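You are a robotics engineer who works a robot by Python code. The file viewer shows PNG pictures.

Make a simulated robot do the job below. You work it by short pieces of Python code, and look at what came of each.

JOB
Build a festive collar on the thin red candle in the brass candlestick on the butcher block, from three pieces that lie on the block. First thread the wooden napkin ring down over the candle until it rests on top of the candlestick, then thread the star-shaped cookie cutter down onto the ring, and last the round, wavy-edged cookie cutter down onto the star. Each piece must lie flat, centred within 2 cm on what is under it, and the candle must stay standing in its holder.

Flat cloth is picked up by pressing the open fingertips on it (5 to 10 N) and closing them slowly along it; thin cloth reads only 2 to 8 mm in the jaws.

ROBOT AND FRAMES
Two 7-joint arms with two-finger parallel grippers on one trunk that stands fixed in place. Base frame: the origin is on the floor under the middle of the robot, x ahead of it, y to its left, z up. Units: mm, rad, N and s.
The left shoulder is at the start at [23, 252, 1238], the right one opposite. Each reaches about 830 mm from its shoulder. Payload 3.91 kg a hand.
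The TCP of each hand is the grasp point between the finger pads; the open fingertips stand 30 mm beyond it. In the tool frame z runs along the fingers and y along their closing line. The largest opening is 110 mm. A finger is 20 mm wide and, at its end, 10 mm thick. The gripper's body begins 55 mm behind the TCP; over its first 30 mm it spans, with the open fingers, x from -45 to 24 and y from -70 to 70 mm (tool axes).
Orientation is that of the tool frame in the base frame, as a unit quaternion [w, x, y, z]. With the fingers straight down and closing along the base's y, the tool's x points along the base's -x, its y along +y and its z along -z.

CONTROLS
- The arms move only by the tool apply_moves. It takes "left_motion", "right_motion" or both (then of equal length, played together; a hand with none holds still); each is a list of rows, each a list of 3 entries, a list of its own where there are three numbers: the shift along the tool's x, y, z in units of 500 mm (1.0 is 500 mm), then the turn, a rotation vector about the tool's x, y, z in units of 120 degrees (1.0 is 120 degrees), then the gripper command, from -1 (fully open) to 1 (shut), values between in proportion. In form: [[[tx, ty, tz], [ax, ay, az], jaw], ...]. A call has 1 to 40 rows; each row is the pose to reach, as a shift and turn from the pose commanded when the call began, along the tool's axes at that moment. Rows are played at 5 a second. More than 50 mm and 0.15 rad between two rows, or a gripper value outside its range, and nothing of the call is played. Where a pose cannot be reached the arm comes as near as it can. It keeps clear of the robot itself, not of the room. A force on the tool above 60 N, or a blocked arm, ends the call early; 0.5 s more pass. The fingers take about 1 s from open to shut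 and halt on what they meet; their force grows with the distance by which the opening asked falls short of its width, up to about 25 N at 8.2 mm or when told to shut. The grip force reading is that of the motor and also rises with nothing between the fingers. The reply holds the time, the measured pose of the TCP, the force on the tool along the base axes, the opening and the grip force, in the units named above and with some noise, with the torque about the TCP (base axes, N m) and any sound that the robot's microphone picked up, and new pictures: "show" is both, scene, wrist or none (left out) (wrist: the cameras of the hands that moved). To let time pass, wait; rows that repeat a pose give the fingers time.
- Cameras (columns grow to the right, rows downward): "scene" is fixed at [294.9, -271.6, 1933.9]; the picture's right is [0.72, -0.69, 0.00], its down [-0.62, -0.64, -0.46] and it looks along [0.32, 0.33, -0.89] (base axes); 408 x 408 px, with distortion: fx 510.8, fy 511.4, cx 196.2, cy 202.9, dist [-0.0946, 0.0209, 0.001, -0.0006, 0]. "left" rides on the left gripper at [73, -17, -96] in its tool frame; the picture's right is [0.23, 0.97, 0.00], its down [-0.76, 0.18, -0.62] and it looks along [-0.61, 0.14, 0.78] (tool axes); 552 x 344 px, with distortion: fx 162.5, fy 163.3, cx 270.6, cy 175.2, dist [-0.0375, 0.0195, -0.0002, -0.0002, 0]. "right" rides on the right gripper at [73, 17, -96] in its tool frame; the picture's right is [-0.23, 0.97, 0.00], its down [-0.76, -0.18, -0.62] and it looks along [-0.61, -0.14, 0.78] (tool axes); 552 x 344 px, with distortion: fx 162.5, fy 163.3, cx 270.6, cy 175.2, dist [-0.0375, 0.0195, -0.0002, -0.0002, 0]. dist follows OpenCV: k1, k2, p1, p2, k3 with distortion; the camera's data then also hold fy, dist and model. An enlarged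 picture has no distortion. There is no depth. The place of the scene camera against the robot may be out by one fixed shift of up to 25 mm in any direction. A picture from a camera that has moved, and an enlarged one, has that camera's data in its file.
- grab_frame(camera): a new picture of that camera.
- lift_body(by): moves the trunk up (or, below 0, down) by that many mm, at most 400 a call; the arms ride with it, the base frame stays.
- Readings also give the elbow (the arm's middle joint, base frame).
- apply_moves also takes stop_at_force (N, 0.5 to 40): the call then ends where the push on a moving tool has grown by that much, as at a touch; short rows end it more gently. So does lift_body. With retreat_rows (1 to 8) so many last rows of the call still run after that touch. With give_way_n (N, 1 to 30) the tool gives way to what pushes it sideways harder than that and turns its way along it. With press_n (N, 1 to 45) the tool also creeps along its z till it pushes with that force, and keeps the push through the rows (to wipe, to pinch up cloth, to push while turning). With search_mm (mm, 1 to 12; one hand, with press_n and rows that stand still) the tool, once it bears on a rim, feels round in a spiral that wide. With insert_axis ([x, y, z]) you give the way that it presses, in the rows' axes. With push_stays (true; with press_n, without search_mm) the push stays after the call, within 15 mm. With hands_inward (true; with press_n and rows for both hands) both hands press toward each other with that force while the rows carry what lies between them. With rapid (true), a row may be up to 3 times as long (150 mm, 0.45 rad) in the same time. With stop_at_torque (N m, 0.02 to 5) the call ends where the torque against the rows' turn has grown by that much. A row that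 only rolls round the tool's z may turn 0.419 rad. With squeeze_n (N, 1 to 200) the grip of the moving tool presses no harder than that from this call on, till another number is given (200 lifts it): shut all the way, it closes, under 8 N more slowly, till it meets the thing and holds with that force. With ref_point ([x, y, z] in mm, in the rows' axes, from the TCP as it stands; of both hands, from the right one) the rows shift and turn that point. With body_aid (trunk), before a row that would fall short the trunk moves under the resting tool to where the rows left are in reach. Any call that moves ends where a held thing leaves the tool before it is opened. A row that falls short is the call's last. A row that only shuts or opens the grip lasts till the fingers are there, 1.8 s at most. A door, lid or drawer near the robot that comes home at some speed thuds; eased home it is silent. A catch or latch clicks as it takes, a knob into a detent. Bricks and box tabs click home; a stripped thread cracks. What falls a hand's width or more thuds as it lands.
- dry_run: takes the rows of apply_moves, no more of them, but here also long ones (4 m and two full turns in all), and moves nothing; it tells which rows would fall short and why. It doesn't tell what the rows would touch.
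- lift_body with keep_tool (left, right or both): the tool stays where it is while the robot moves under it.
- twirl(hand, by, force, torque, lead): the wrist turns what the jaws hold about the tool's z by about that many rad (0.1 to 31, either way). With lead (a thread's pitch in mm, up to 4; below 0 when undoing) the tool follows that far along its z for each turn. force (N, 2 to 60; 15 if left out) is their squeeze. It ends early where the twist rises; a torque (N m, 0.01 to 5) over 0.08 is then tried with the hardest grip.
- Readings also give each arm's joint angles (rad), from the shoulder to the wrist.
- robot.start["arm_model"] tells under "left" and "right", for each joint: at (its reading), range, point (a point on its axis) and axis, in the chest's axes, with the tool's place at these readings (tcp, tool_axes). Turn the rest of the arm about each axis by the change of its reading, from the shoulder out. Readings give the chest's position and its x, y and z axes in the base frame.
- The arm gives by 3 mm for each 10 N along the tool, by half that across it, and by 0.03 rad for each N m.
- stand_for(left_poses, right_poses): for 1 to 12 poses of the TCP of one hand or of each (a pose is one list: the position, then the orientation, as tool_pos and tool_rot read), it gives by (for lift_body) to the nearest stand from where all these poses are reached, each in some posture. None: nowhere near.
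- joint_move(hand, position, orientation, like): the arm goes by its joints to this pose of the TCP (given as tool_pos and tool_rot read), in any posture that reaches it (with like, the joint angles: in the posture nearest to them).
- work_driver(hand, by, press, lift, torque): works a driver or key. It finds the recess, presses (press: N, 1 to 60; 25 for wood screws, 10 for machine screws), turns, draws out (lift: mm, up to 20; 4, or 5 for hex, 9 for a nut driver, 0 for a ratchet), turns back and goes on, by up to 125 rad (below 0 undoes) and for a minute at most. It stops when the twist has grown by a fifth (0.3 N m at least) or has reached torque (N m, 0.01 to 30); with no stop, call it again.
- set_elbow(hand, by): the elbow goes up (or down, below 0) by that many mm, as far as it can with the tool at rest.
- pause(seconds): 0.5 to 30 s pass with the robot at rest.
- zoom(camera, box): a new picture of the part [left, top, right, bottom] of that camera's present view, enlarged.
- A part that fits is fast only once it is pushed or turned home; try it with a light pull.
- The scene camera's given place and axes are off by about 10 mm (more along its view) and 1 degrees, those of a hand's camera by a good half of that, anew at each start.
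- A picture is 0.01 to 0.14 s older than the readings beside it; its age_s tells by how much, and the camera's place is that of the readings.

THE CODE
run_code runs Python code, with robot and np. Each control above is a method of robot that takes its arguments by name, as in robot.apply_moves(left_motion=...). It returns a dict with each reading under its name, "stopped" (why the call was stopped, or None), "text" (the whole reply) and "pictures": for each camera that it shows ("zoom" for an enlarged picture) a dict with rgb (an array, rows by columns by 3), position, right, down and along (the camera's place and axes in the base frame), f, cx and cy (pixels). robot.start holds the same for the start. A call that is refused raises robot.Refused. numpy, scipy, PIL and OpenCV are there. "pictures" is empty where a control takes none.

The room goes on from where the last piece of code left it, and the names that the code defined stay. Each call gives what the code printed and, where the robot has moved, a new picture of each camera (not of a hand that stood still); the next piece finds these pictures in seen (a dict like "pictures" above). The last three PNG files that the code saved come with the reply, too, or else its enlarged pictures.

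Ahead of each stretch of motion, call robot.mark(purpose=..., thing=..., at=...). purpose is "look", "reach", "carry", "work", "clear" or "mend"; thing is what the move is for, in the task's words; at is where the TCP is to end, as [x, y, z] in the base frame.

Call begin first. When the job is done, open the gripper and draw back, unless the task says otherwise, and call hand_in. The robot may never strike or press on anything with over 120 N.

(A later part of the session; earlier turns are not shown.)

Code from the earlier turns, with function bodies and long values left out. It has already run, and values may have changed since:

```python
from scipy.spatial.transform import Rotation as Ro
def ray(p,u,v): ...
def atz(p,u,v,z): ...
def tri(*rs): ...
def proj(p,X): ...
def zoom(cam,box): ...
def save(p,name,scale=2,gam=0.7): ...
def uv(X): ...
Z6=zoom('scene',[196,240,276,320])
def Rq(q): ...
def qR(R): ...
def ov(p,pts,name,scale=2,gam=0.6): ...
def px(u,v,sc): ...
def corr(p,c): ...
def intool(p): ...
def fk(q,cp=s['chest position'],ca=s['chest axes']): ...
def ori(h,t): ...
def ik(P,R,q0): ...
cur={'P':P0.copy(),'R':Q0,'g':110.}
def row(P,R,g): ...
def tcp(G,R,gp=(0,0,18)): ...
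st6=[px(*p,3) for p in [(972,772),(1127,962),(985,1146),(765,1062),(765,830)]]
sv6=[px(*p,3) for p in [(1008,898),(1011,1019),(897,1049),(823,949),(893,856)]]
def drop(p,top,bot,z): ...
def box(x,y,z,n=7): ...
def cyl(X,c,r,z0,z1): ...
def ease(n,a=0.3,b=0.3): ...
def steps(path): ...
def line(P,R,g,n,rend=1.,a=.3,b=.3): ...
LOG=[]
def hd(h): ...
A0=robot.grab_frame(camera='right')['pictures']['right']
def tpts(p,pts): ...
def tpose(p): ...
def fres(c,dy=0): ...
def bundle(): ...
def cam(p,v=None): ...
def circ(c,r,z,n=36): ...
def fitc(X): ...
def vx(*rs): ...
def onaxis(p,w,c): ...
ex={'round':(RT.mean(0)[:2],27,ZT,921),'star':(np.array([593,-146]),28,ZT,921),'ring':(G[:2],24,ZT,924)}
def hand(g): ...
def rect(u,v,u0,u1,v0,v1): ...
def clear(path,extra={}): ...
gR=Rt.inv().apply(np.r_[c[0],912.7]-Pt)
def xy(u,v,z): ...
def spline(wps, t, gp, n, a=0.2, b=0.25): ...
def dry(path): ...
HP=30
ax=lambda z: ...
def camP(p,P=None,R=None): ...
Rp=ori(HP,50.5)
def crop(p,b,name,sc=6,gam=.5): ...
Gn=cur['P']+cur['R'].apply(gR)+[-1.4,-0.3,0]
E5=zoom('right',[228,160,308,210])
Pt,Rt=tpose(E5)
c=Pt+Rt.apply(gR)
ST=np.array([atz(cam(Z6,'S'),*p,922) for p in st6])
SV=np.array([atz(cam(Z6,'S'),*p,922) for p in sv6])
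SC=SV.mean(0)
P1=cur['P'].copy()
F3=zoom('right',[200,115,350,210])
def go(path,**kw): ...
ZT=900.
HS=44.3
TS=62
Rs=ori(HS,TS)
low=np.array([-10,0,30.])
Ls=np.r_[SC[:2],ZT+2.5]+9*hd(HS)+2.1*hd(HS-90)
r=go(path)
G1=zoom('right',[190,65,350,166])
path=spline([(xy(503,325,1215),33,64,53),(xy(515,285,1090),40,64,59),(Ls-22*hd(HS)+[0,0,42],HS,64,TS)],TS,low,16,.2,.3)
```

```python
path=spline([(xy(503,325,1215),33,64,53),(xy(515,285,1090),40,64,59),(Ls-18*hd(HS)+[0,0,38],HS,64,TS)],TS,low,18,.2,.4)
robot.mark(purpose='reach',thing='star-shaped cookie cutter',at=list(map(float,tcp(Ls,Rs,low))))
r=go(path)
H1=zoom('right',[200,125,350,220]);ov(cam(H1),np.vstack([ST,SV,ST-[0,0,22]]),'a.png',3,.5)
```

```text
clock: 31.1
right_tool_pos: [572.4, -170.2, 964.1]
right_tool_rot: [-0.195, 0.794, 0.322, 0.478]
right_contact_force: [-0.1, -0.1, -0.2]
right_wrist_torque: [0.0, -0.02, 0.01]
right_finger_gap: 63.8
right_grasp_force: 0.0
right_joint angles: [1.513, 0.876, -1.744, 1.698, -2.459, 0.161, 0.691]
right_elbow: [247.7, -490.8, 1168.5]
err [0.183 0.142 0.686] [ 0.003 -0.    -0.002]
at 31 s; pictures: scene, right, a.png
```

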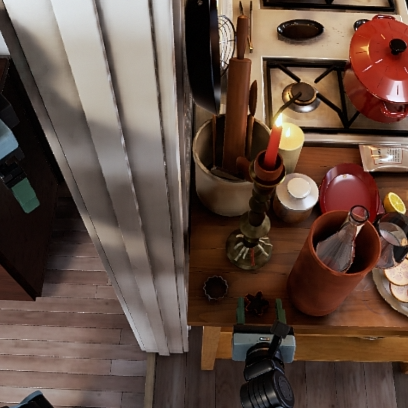

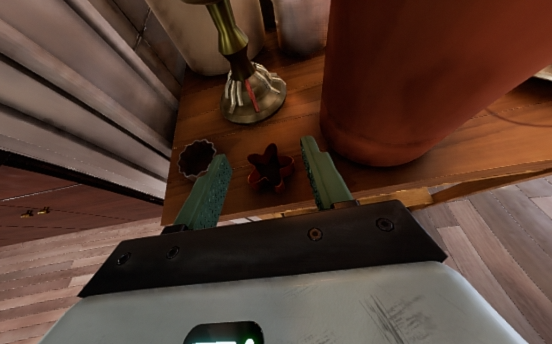

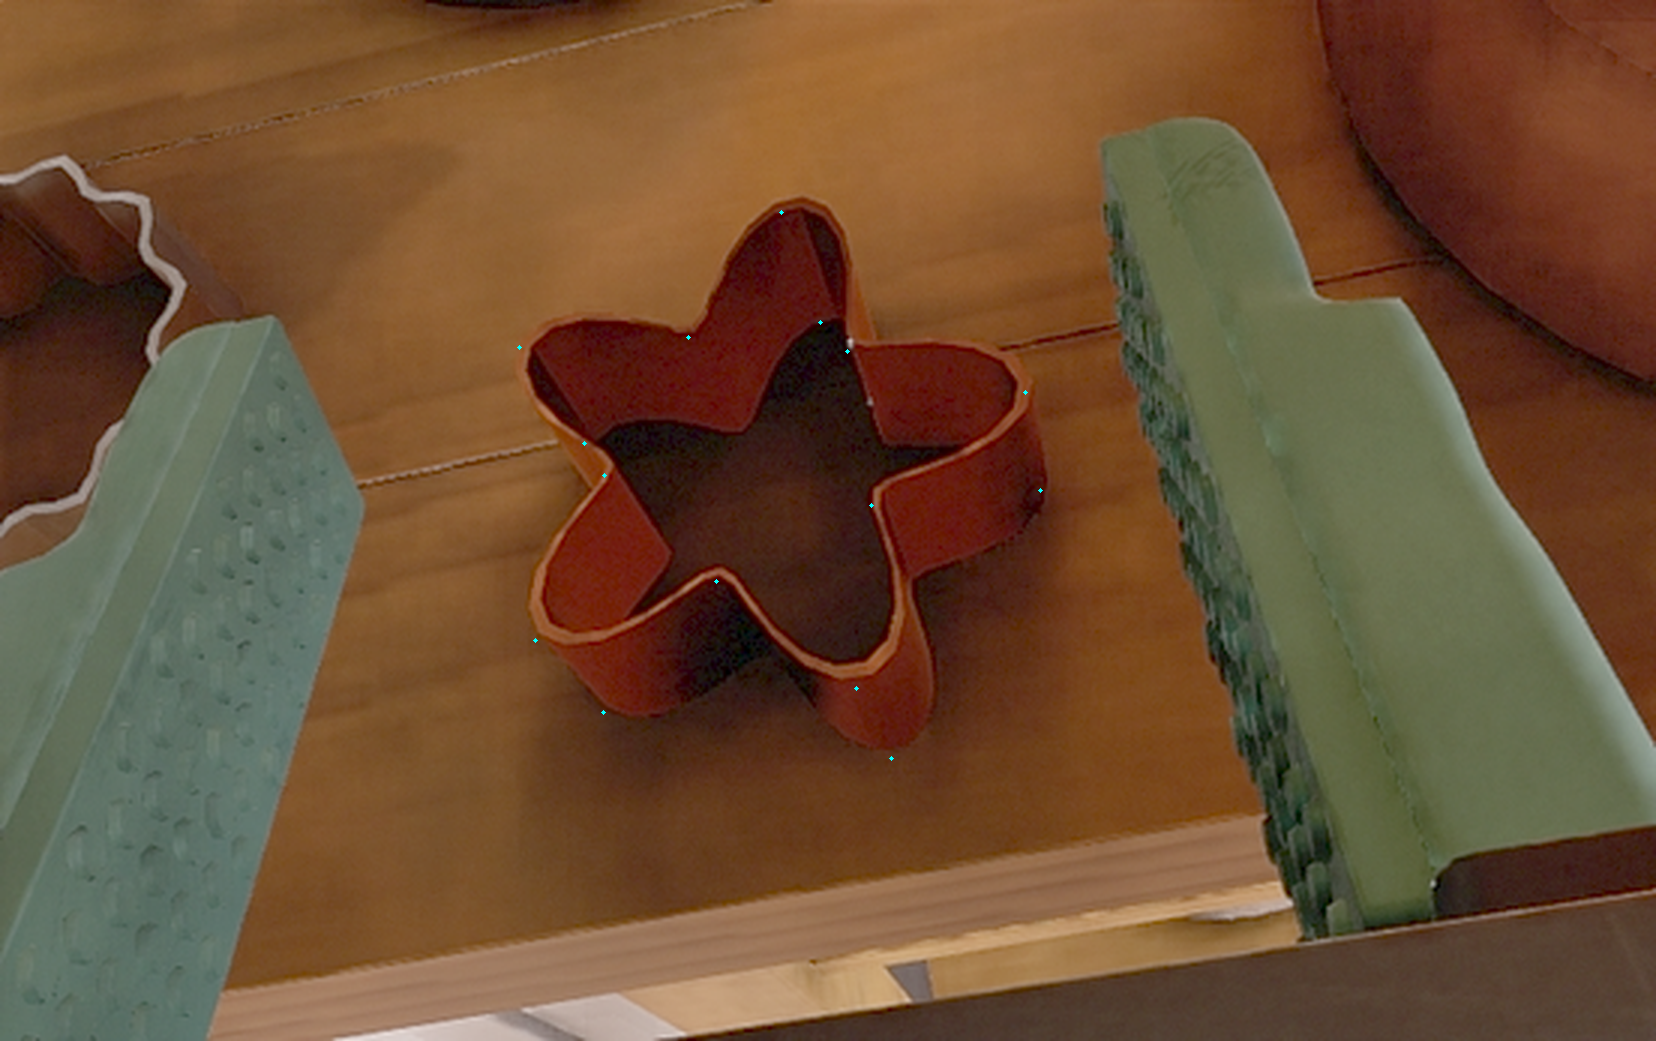

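```python
Z12=zoom('scene',[232,105,322,195]);save(Z12,'b.png',2,.7)
hv=[px(*p,3) for p in [(851,343),(878,491),(720,571),(609,466),(692,331)]]
V=np.array([atz(camP(H1),*w,922) for w in hv]);c=V.mean(0);print(c,np.linalg.norm(V-c,axis=1),np.degrees(np.arctan2(*(V-c)[:,1::-1].T))%72)
print('h',drop(camP(H1),hv[3],px(671,553,3),922),drop(camP(H1),hv[4],px(744,432,3),922),drop(camP(H1),hv[0],px(884,446,3),922))
out=np.array([atz(camP(H1),*px(*p,3),922) for p in [(517,376),(524,350),(530,402),(528,600),(534,570),(538,630),(1029,385),(1022,360),(1023,412)]])
print(np.c_[(out-c)@hd(HS),(out-c)@hd(HS-90)])
Ls=np.r_[c[:2],ZT+2.3]+9*hd(HS)+2.1*hd(HS-90)
path=spline([(Ls-4*hd(HS)+[0,0,15],HS,64),(Ls,HS,64)],TS,low,10,.15,.35)
print(dry(path))
r=go(path,stop_at_force=4)
H2=zoom('right',[200,125,350,220]);save(H2,'a.png',3,.5)
```

```text
[ 593.375 -146.943  922.   ] [13.672 13.998 13.736 13.919 13.753] [62.599 63.309 62.611 62.353 62.929]
h 22.508256735566192 22.763502427918183 22.712579890627467
[[ 11.997 -22.601]
 [ 14.821 -21.711]
 [  8.749 -21.421]
 [-12.405 -22.814]
 [ -9.444 -22.051]
 [-15.624 -22.013]
 [ -0.151  26.924]
 [  2.605  26.731]
 [ -2.815  25.908]]
every row is in reach
clock: 33.4
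right_tool_pos: [586.2, -157.1, 925.7]
right_tool_rot: [-0.195, 0.794, 0.322, 0.478]
right_contact_force: [0.8, -0.4, 0.1]
right_wrist_torque: [0.03, -0.03, 0.02]
right_finger_gap: 63.8
right_grasp_force: 0.1
right_joint angles: [1.415, 0.787, -1.698, 1.566, -2.484, 0.119, 0.665]
right_elbow: [258.5, -467.5, 1137.9]
err [0.515 0.281 0.486] [ 0.003 -0.    -0.002]
at 33 s; pictures: scene, right, b.png, a.png
```

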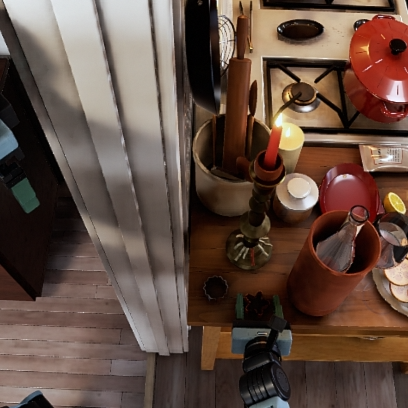

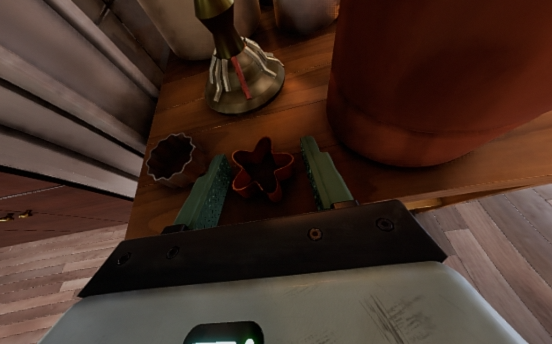

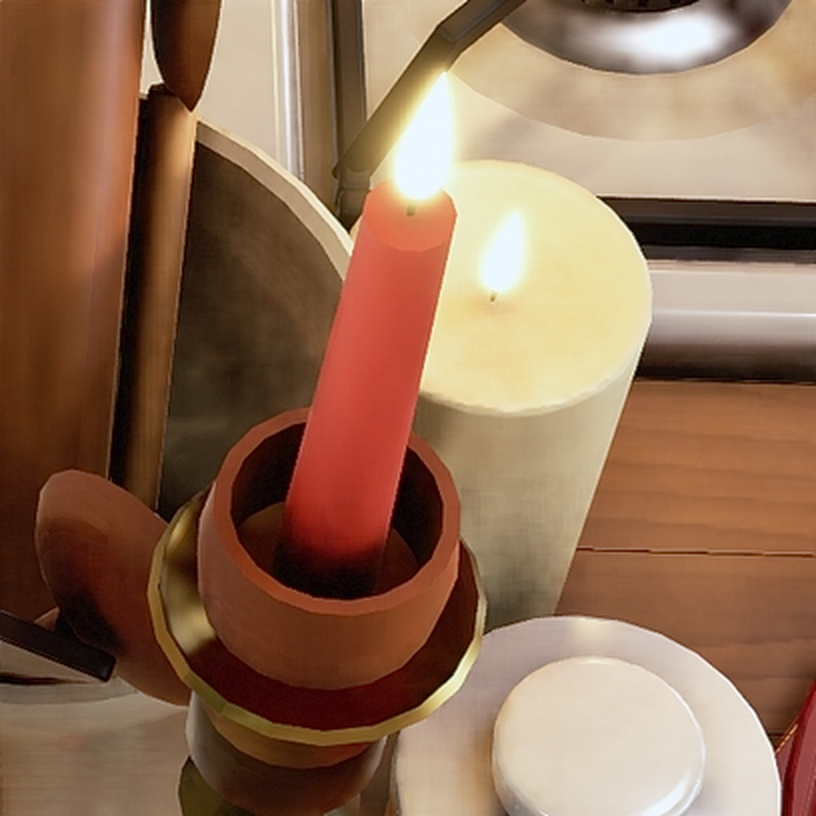

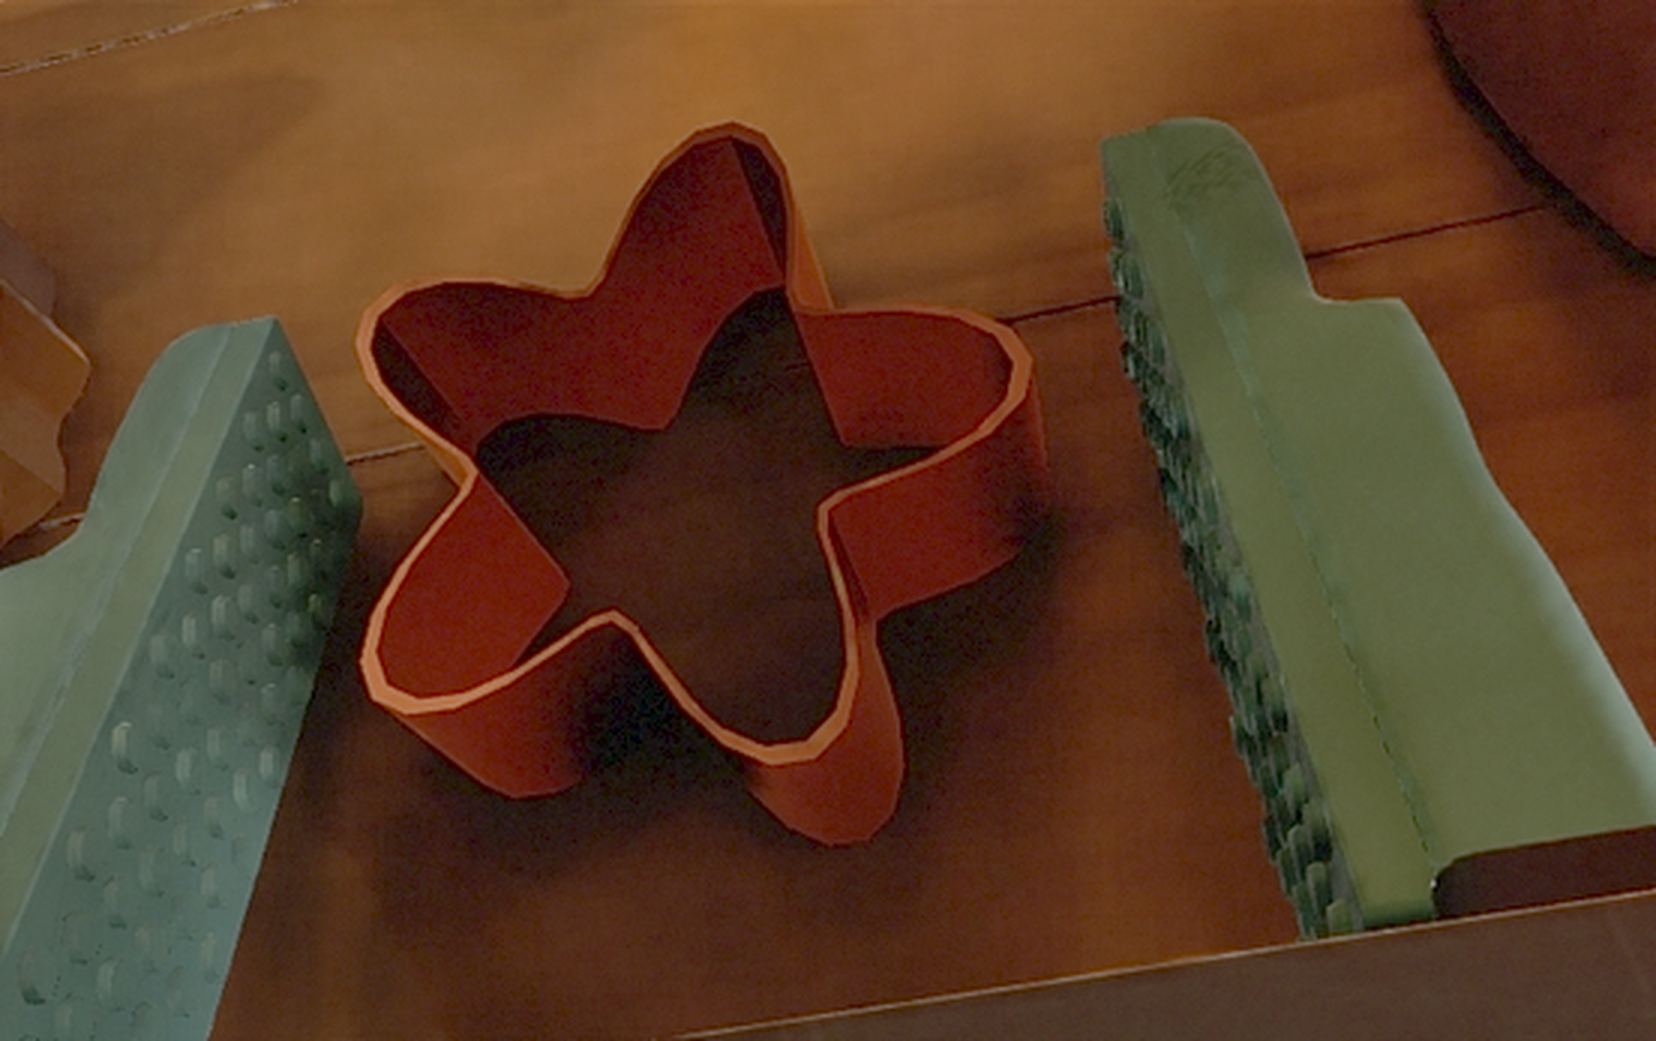

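```python
hv2=[px(*p,3) for p in [(795,308),(824,504),(614,615),(474,473),(590,295)]]
for z in (920,922,924):
    for p,h in ((H1,hv),(H2,hv2)):
        V=np.array([atz(cam(p),*w,z) for w in h]);print(z,V.mean(0),np.linalg.norm(V-V.mean(0),axis=1).mean())
r=go([(cur['P'],cur['R'],0)],squeeze_n=10)
H3=zoom('right',[200,125,350,220]);save(H3,'a.png',3,.5)
```

```text
920 [ 594.388 -146.125  920.   ] 14.141378460979018
920 [ 594.774 -145.729  920.   ] 14.085107964684985
922 [ 593.834 -147.122  922.   ] 13.953210957722371
922 [ 594.284 -146.83   922.   ] 13.832924766939314
924 [ 593.28  -148.118  924.   ] 13.76504345446572
924 [ 593.793 -147.93   924.   ] 13.58074156919364
clock: 34.6
right_tool_pos: [584.2, -157.3, 923.6]
right_tool_rot: [-0.195, 0.794, 0.322, 0.478]
right_contact_force: [0.0, 0.3, -0.4]
right_mean force: [0.12, 0.16, 0.04]
right_wrist_torque: [-0.01, 0.06, -0.03]
right_finger_gap: 50.8
right_grasp_force: 9.5
right_joint angles: [1.412, 0.787, -1.696, 1.564, -2.484, 0.117, 0.661]
right_elbow: [259.4, -467.3, 1136.1]
err [-1.485  0.081 -1.614] [ 0.003 -0.    -0.002]
at 35 s; pictures: scene, right, a.png
```

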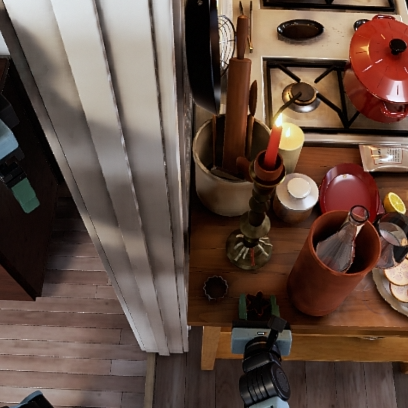

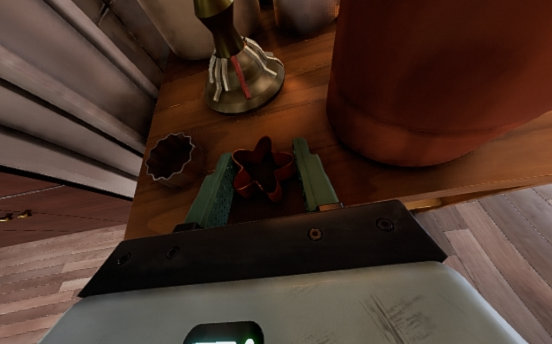

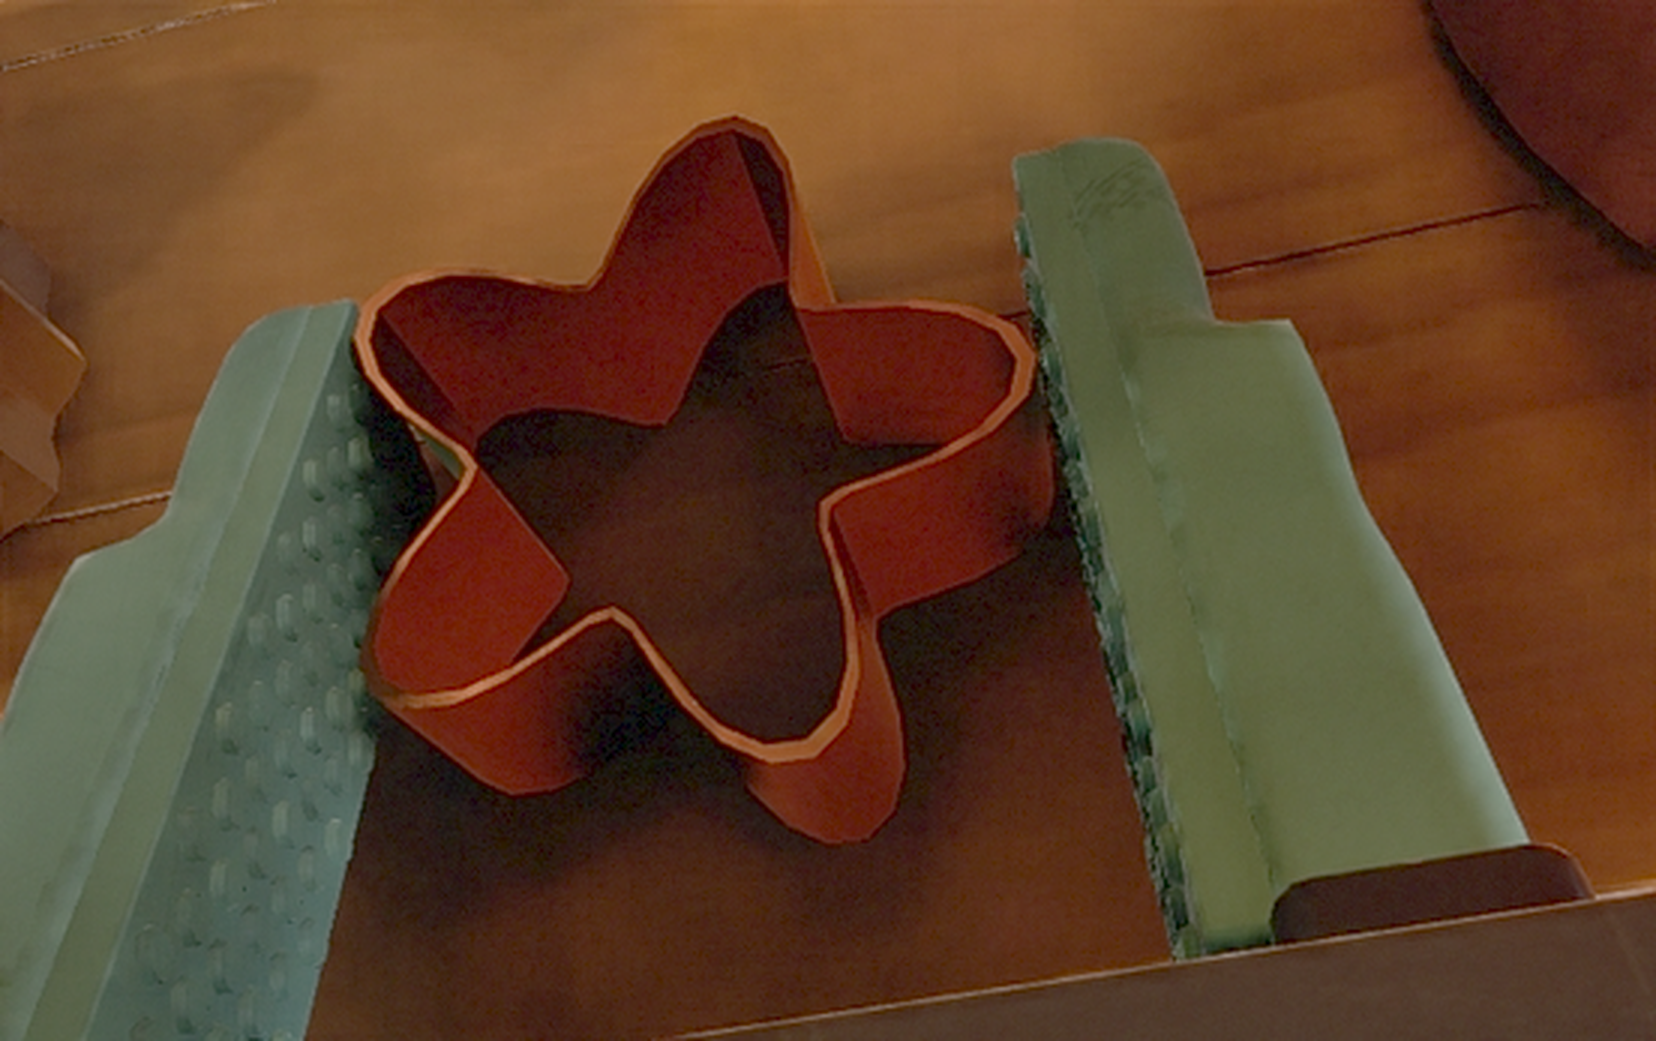

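```python
hv3=[px(*p,3) for p in [(797,304),(824,501),(612,611),(473,467),(590,288)]]
def starfit(pc,h,rad=14.05):
    o=pc['position'];z=o[2]-100;V=np.array([atz(pc,*w,z) for w in h]);k=rad/np.linalg.norm(V-V.mean(0),axis=1).mean();return o+(V-o)*k
V=starfit(camP(H3),hv3);print(V.mean(0));HSTAR=22.8
gS=Rs.inv().apply(V.mean(0)-[0,0,HSTAR]-cur['P']);print('star bottom centre in tool',gS,'finger low above it',(Rs.apply(low-gS))[2])
VS=Rs.inv().apply(V-cur['P'])
r12=[px(*p,2) for p in [(305,421),(272,432),(246,456),(231,488),(231,520),(243,552),(268,578),(302,596),(340,602),(378,596),(412,578),(436,551),(447,518),(443,486),(427,460),(408,445)]]
for z in (1258,1260,1262): print(z,fitc([atz(cam(Z12,'S'),*w,z) for w in r12]))
CAND=np.array([676.5,-46.3]);ex.pop('star',None)
ax=lambda z: np.r_[CAND,z]
wps=[(xy(528,303,940),HS,0),(xy(515,318,1130),39,0),(xy(503,355,1320),32,0),(ax(1384)-42*hd(HP),HP,0),(ax(1389)-14*hd(HP),HP,0),(ax(1378),HP,0),(ax(1356),HP,0)]
path=spline(wps,TS,gS,32,.22,.45)
print(steps(path),clear([(p[0],p[1],51) for p in path],ex),dry(path));print([(p[0]+p[1].apply(gS)-ax(0)).round(1) for p in path[-12:]])
```

```text
[ 593.796 -145.756  920.454]
star bottom centre in tool [-17.796  -2.655  25.233] finger low above it 4.645942859647292
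1258 (array([677.194, -44.046]), np.float64(19.35), np.float64(0.26))
1260 (array([676.079, -44.722]), np.float64(19.29), np.float64(0.25))
1262 (array([674.964, -45.397]), np.float64(19.24), np.float64(0.25))
(np.float64(27.4), 0.018) {'wall': (70.5, 'body'), 'stick': (54.0, 'fing'), 'foot': (60.1, 'fing'), 'candle': (18.5, 'fing'), 'cooler': (29.1, 'fing'), 'table': (4.2, 'fing'), 'round': (26.2, 'fing')} every row is in reach
[array([ -59. ,  -37.8, 1351.3]), array([ -50.1,  -30.9, 1369.7]), array([ -40.6,  -24. , 1381.3]), array([ -30. ,  -17. , 1386.2]), array([ -17. ,   -9.8, 1388.7]), array([  -6.7,   -3.9, 1387. ]), array([  -0.1,   -0.1, 1379. ]), array([   0.,    0., 1372.]), array([   0. ,    0. , 1365.6]), array([   0. ,    0. , 1360.4]), array([   0. ,    0. , 1357.1]), array([   0.,    0., 1356.])]
at 35 s; pictures: scene
```

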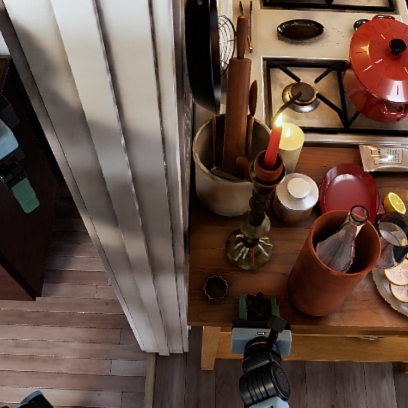

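```python
Rp2=ori(HP,TS)
robot.mark(purpose='carry',thing='star-shaped cookie cutter',at=list(map(float,tcp(ax(1259),Rp2,gS))))
r=go(path)
I1=zoom('right',[200,125,350,220]);ov(camP(I1),np.vstack([circ(CAND,7.6,1347,24),circ(CAND,19.3,1259),cur['P']+cur['R'].apply(VS)]),'a.png',3,.7)
```

```text
clock: 41.3
right_tool_pos: [665.7, -57.3, 1382.5]
right_tool_rot: [-0.135, 0.828, 0.222, 0.498]
right_contact_force: [-0.3, -0.9, 0.2]
right_wrist_torque: [-0.02, 0.04, -0.01]
right_finger_gap: 50.9
right_grasp_force: 9.2
right_joint angles: [2.224, 0.38, -1.548, 1.213, -1.674, 0.864, 0.461]
right_elbow: [314.6, -347.6, 1370.8]
err [-0.069 -1.738 -1.06 ] [ 0.003 -0.     0.002]
at 41 s; pictures: scene, right, a.png
```

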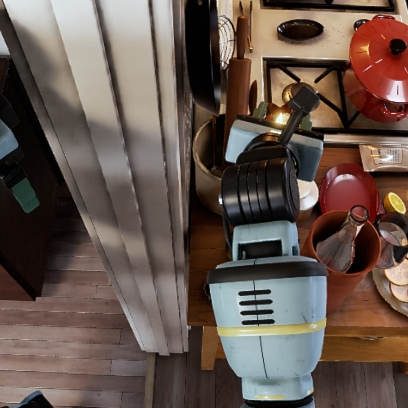

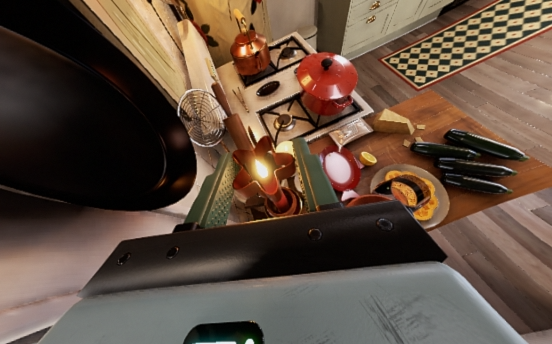

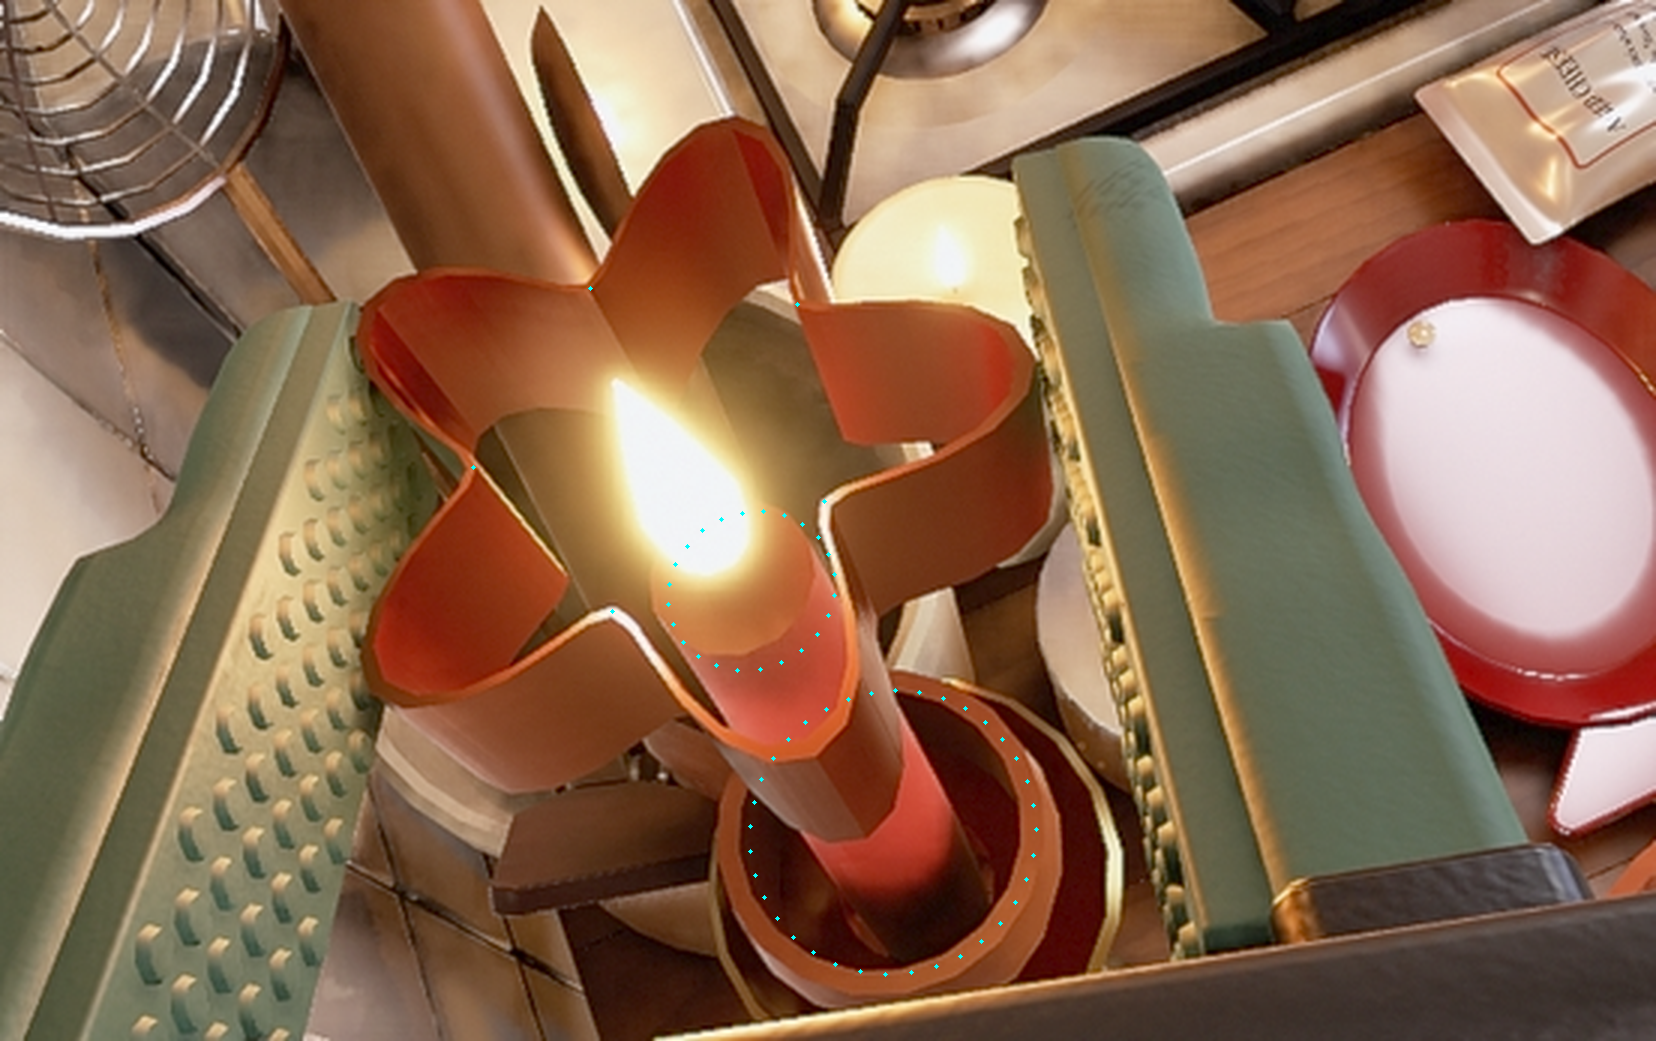

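```python
ct3=[px(*p,3) for p in [(764,505),(800,520),(816,556),(808,600),(780,636),(738,655),(692,652),(660,625),(652,588)]]
ri3=[px(*p,3) for p in [(897,692),(950,703),(1000,745),(1024,800),(1020,868),(990,925),(940,962),(880,975),(820,960),(770,920),(742,862),(742,815)]]
for z in (1347,1349): print(z,fitc([atz(camP(I1),*w,z) for w in ct3]))
for z in (1259,1261): print(z,fitc([atz(camP(I1),*w,z) for w in ri3]))
a=fitc([atz(camP(I1),*w,1348) for w in ct3])[0];b=fitc([atz(camP(I1),*w,1260) for w in ri3])[0];c=(a+b)/2;print(c-CAND)
assert np.linalg.norm(c-CAND)<3
path=spline([(np.r_[c,1349],HP,0),(np.r_[c,1270],HP,0)],TS,gS,19,.1,.15)
r=go(path,stop_at_force=3.5)
I2=zoom('right',[200,125,350,220]);ov(camP(I2),np.vstack([circ(c,19.3,1259),circ(c,22.3,1259),circ(c,29.25,1233),cur['P']+cur['R'].apply(VS)]),'a.png',3,.6)
```

```text
1347 (array([677.117, -44.2  ]), np.float64(7.61), np.float64(0.2))
1349 (array([676.534, -44.959]), np.float64(7.51), np.float64(0.2))
1259 (array([676.126, -45.178]), np.float64(19.36), np.float64(0.13))
1261 (array([675.774, -45.64 ]), np.float64(19.2), np.float64(0.12))
[-0.112  1.306]
clock: 45.5
right_tool_pos: [665.1, -54.0, 1296.1]
right_tool_rot: [-0.135, 0.828, 0.222, 0.498]
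right_contact_force: [0.3, -0.3, 0.4]
right_wrist_torque: [-0.02, 0.01, 0.0]
right_finger_gap: 50.9
right_grasp_force: 9.3
right_joint angles: [2.129, 0.445, -1.642, 1.386, -1.855, 0.737, 0.653]
right_elbow: [320.9, -371.7, 1336.5]
err [-0.556  0.256 -1.46 ] [ 0.003 -0.     0.002]
at 46 s; pictures: scene, right, a.png
```

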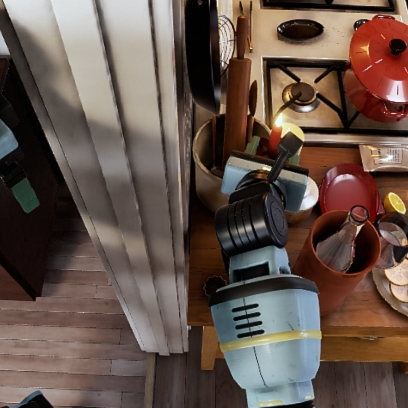

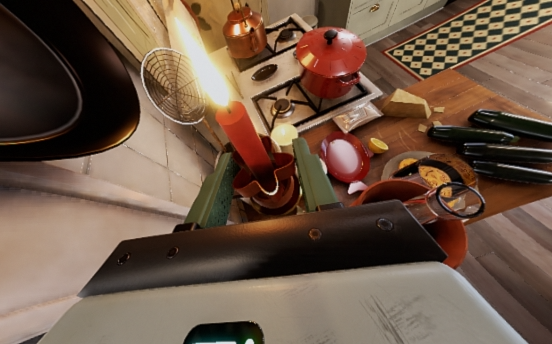

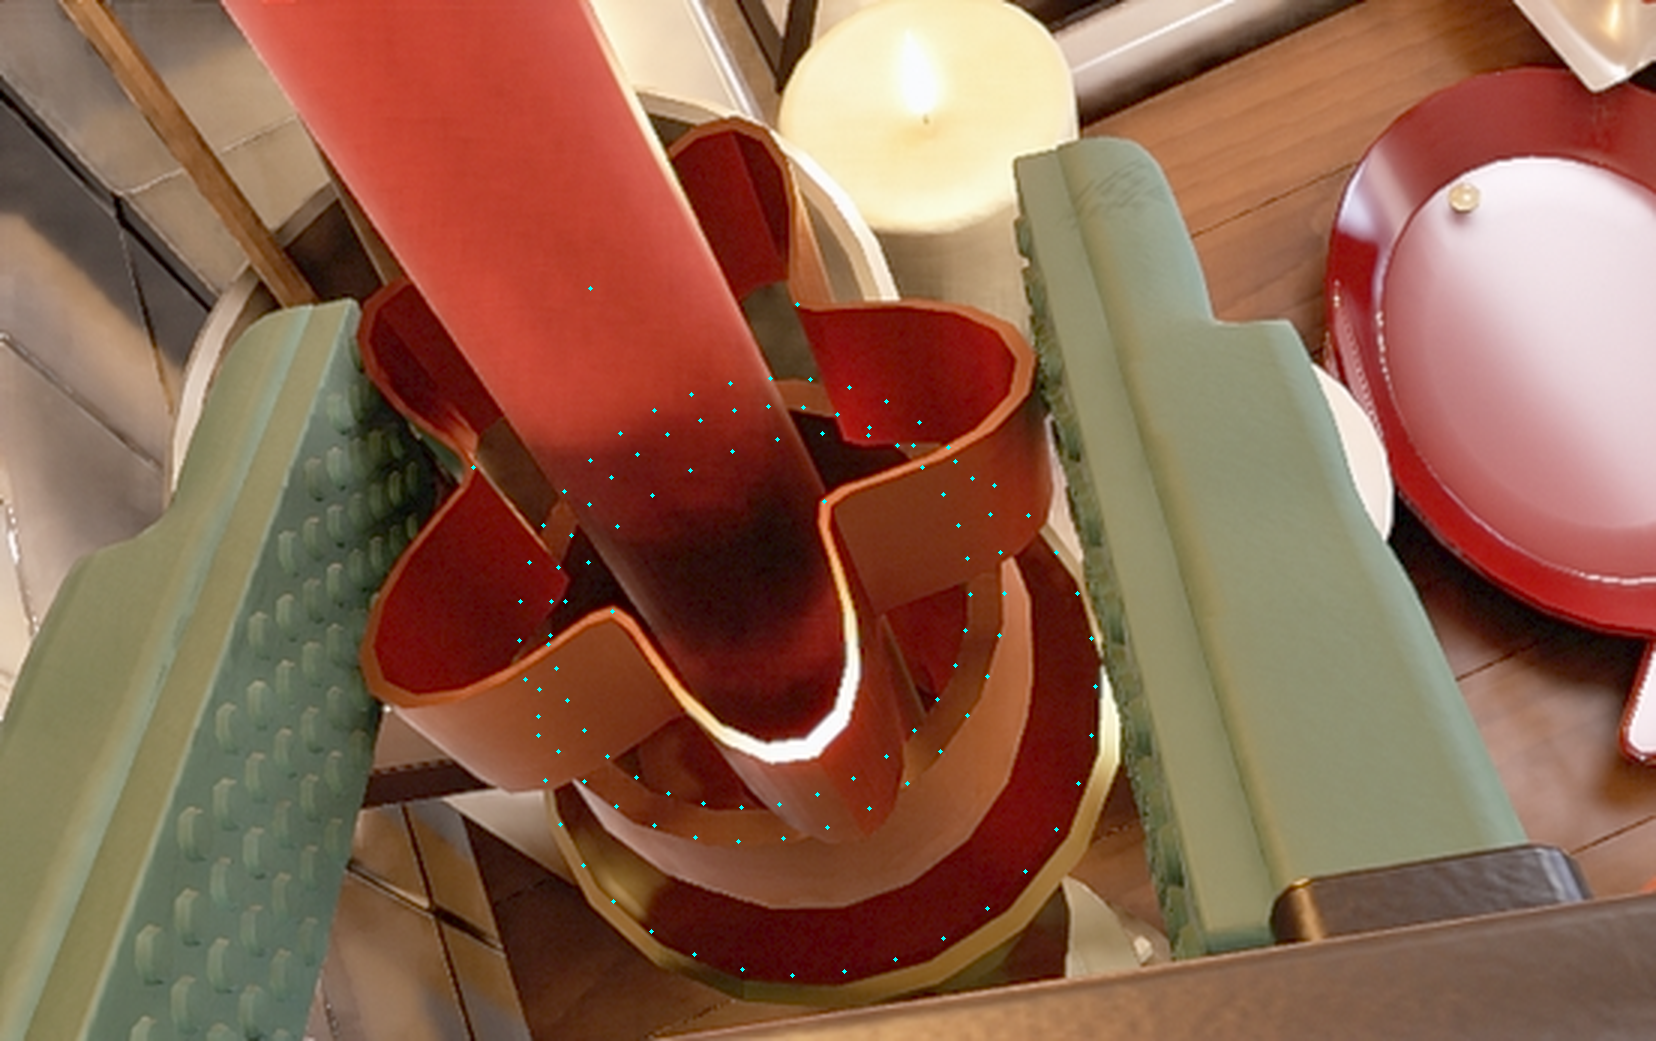

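```python
c=c+[-0.1,-0.4]
path=spline([(np.r_[c,1259.0],HP,0)],TS,gS,7,.15,.6)
r=go(path,stop_at_force=8)
I3=zoom('right',[200,125,350,220]);ov(camP(I3),np.vstack([circ(c,19.3,1259),circ(c,22.3,1259),circ(c,29.25,1233),cur['P']+cur['R'].apply(VS)]),'a.png',3,.6)
```

```text
clock: 47.1
right_tool_pos: [666.0, -54.8, 1285.9]
right_tool_rot: [-0.135, 0.828, 0.222, 0.498]
right_contact_force: [0.2, 0.1, -0.5]
right_wrist_torque: [-0.02, 0.0, -0.01]
right_finger_gap: 50.9
right_grasp_force: 9.4
right_joint angles: [2.114, 0.452, -1.649, 1.401, -1.883, 0.724, 0.674]
right_elbow: [320.1, -370.8, 1332.1]
err [ 0.444 -0.144 -0.66 ] [ 0.003 -0.     0.002]
at 47 s; pictures: scene, right, a.png
```

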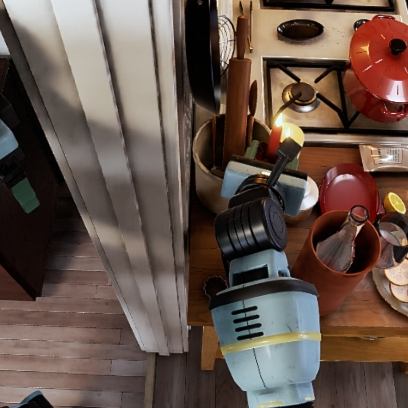

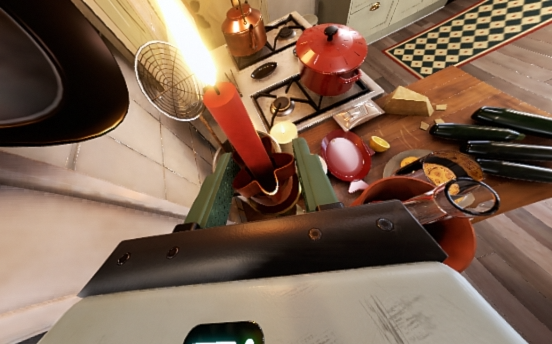

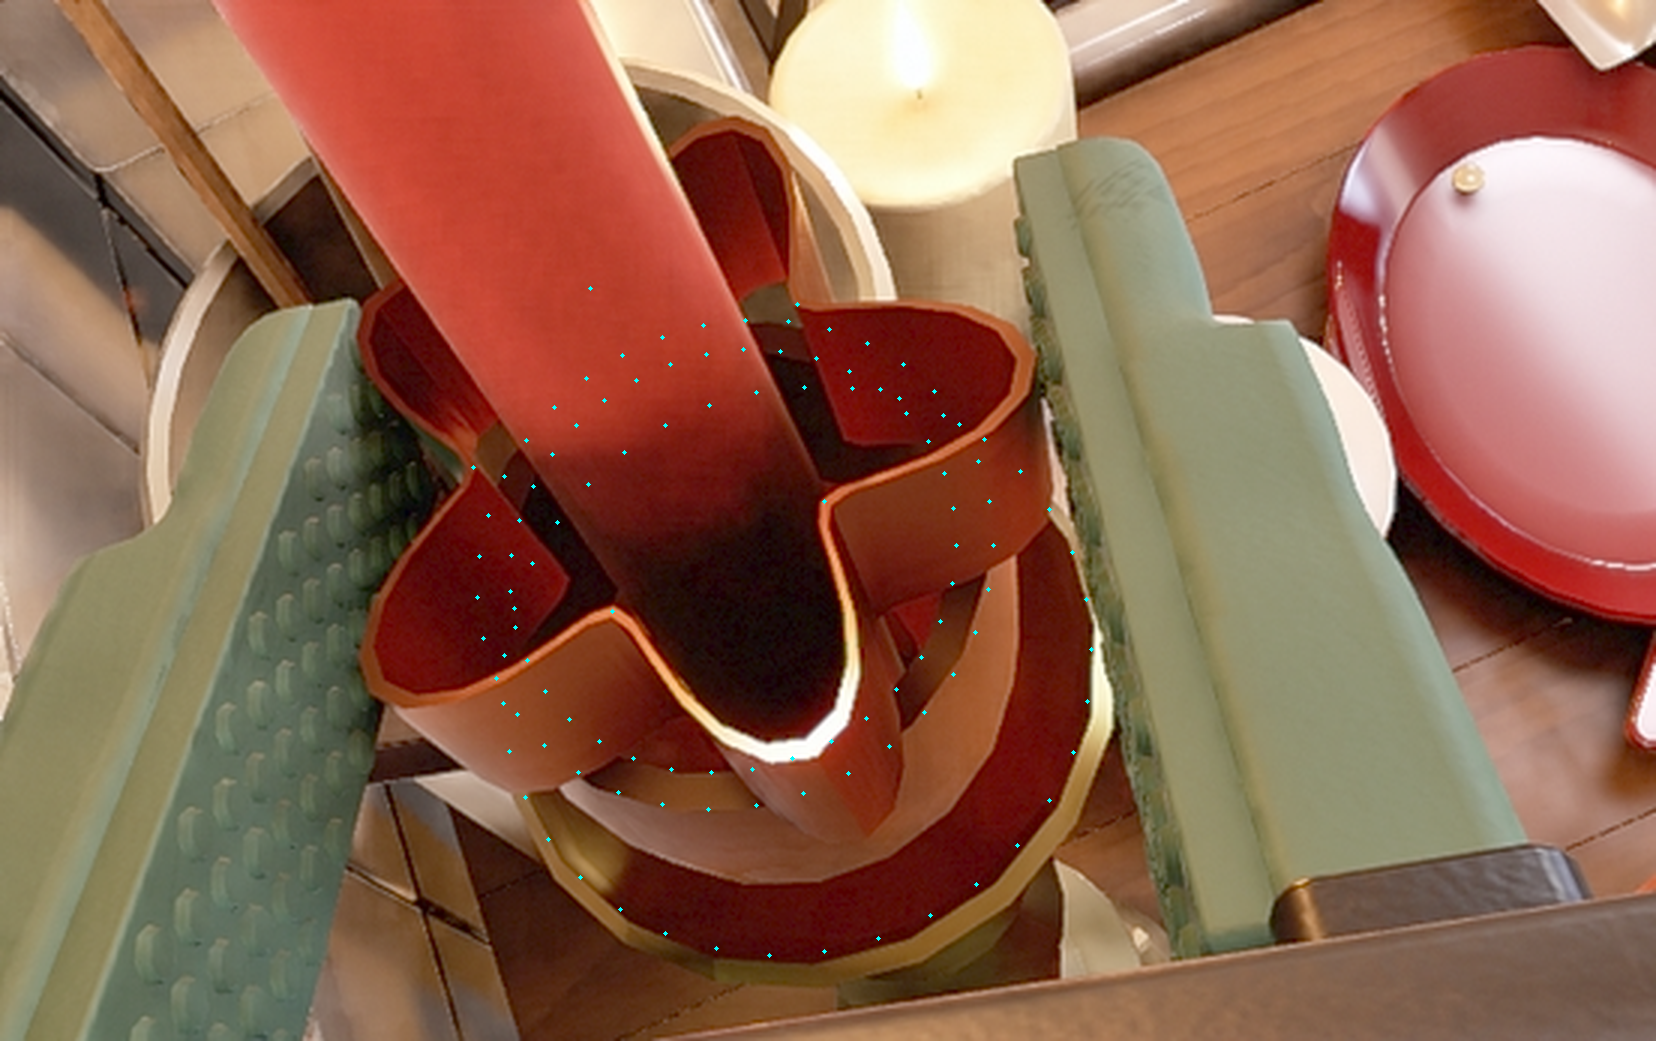

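```python
P1=cur['P'].copy()
r=go([(P1+[0,0,-k],cur['R'],0) for k in (0.7,1.3,1.7)],stop_at_force=8)
I3=zoom('right',[200,125,350,220]);ov(camP(I3,P1),np.vstack([circ(c,19.3,1259),circ(c,22.3,1259),circ(c,29.25,1233),P1+cur['R'].apply(VS)]),'a.png',3,.6)
```

```text
clock: 47.9
right_tool_pos: [665.9, -54.7, 1285.7]
right_tool_rot: [-0.136, 0.827, 0.223, 0.498]
right_contact_force: [1.2, -0.2, 2.3]
right_wrist_torque: [0.03, -0.07, -0.02]
right_finger_gap: 50.9
right_grasp_force: 9.4
right_joint angles: [2.114, 0.452, -1.649, 1.403, -1.888, 0.723, 0.675]
right_elbow: [319.0, -370.9, 1333.2]
err [ 0.344 -0.044  0.84 ] [ 0.004 -0.001  0.005]
at 48 s; pictures: scene, a.png
```

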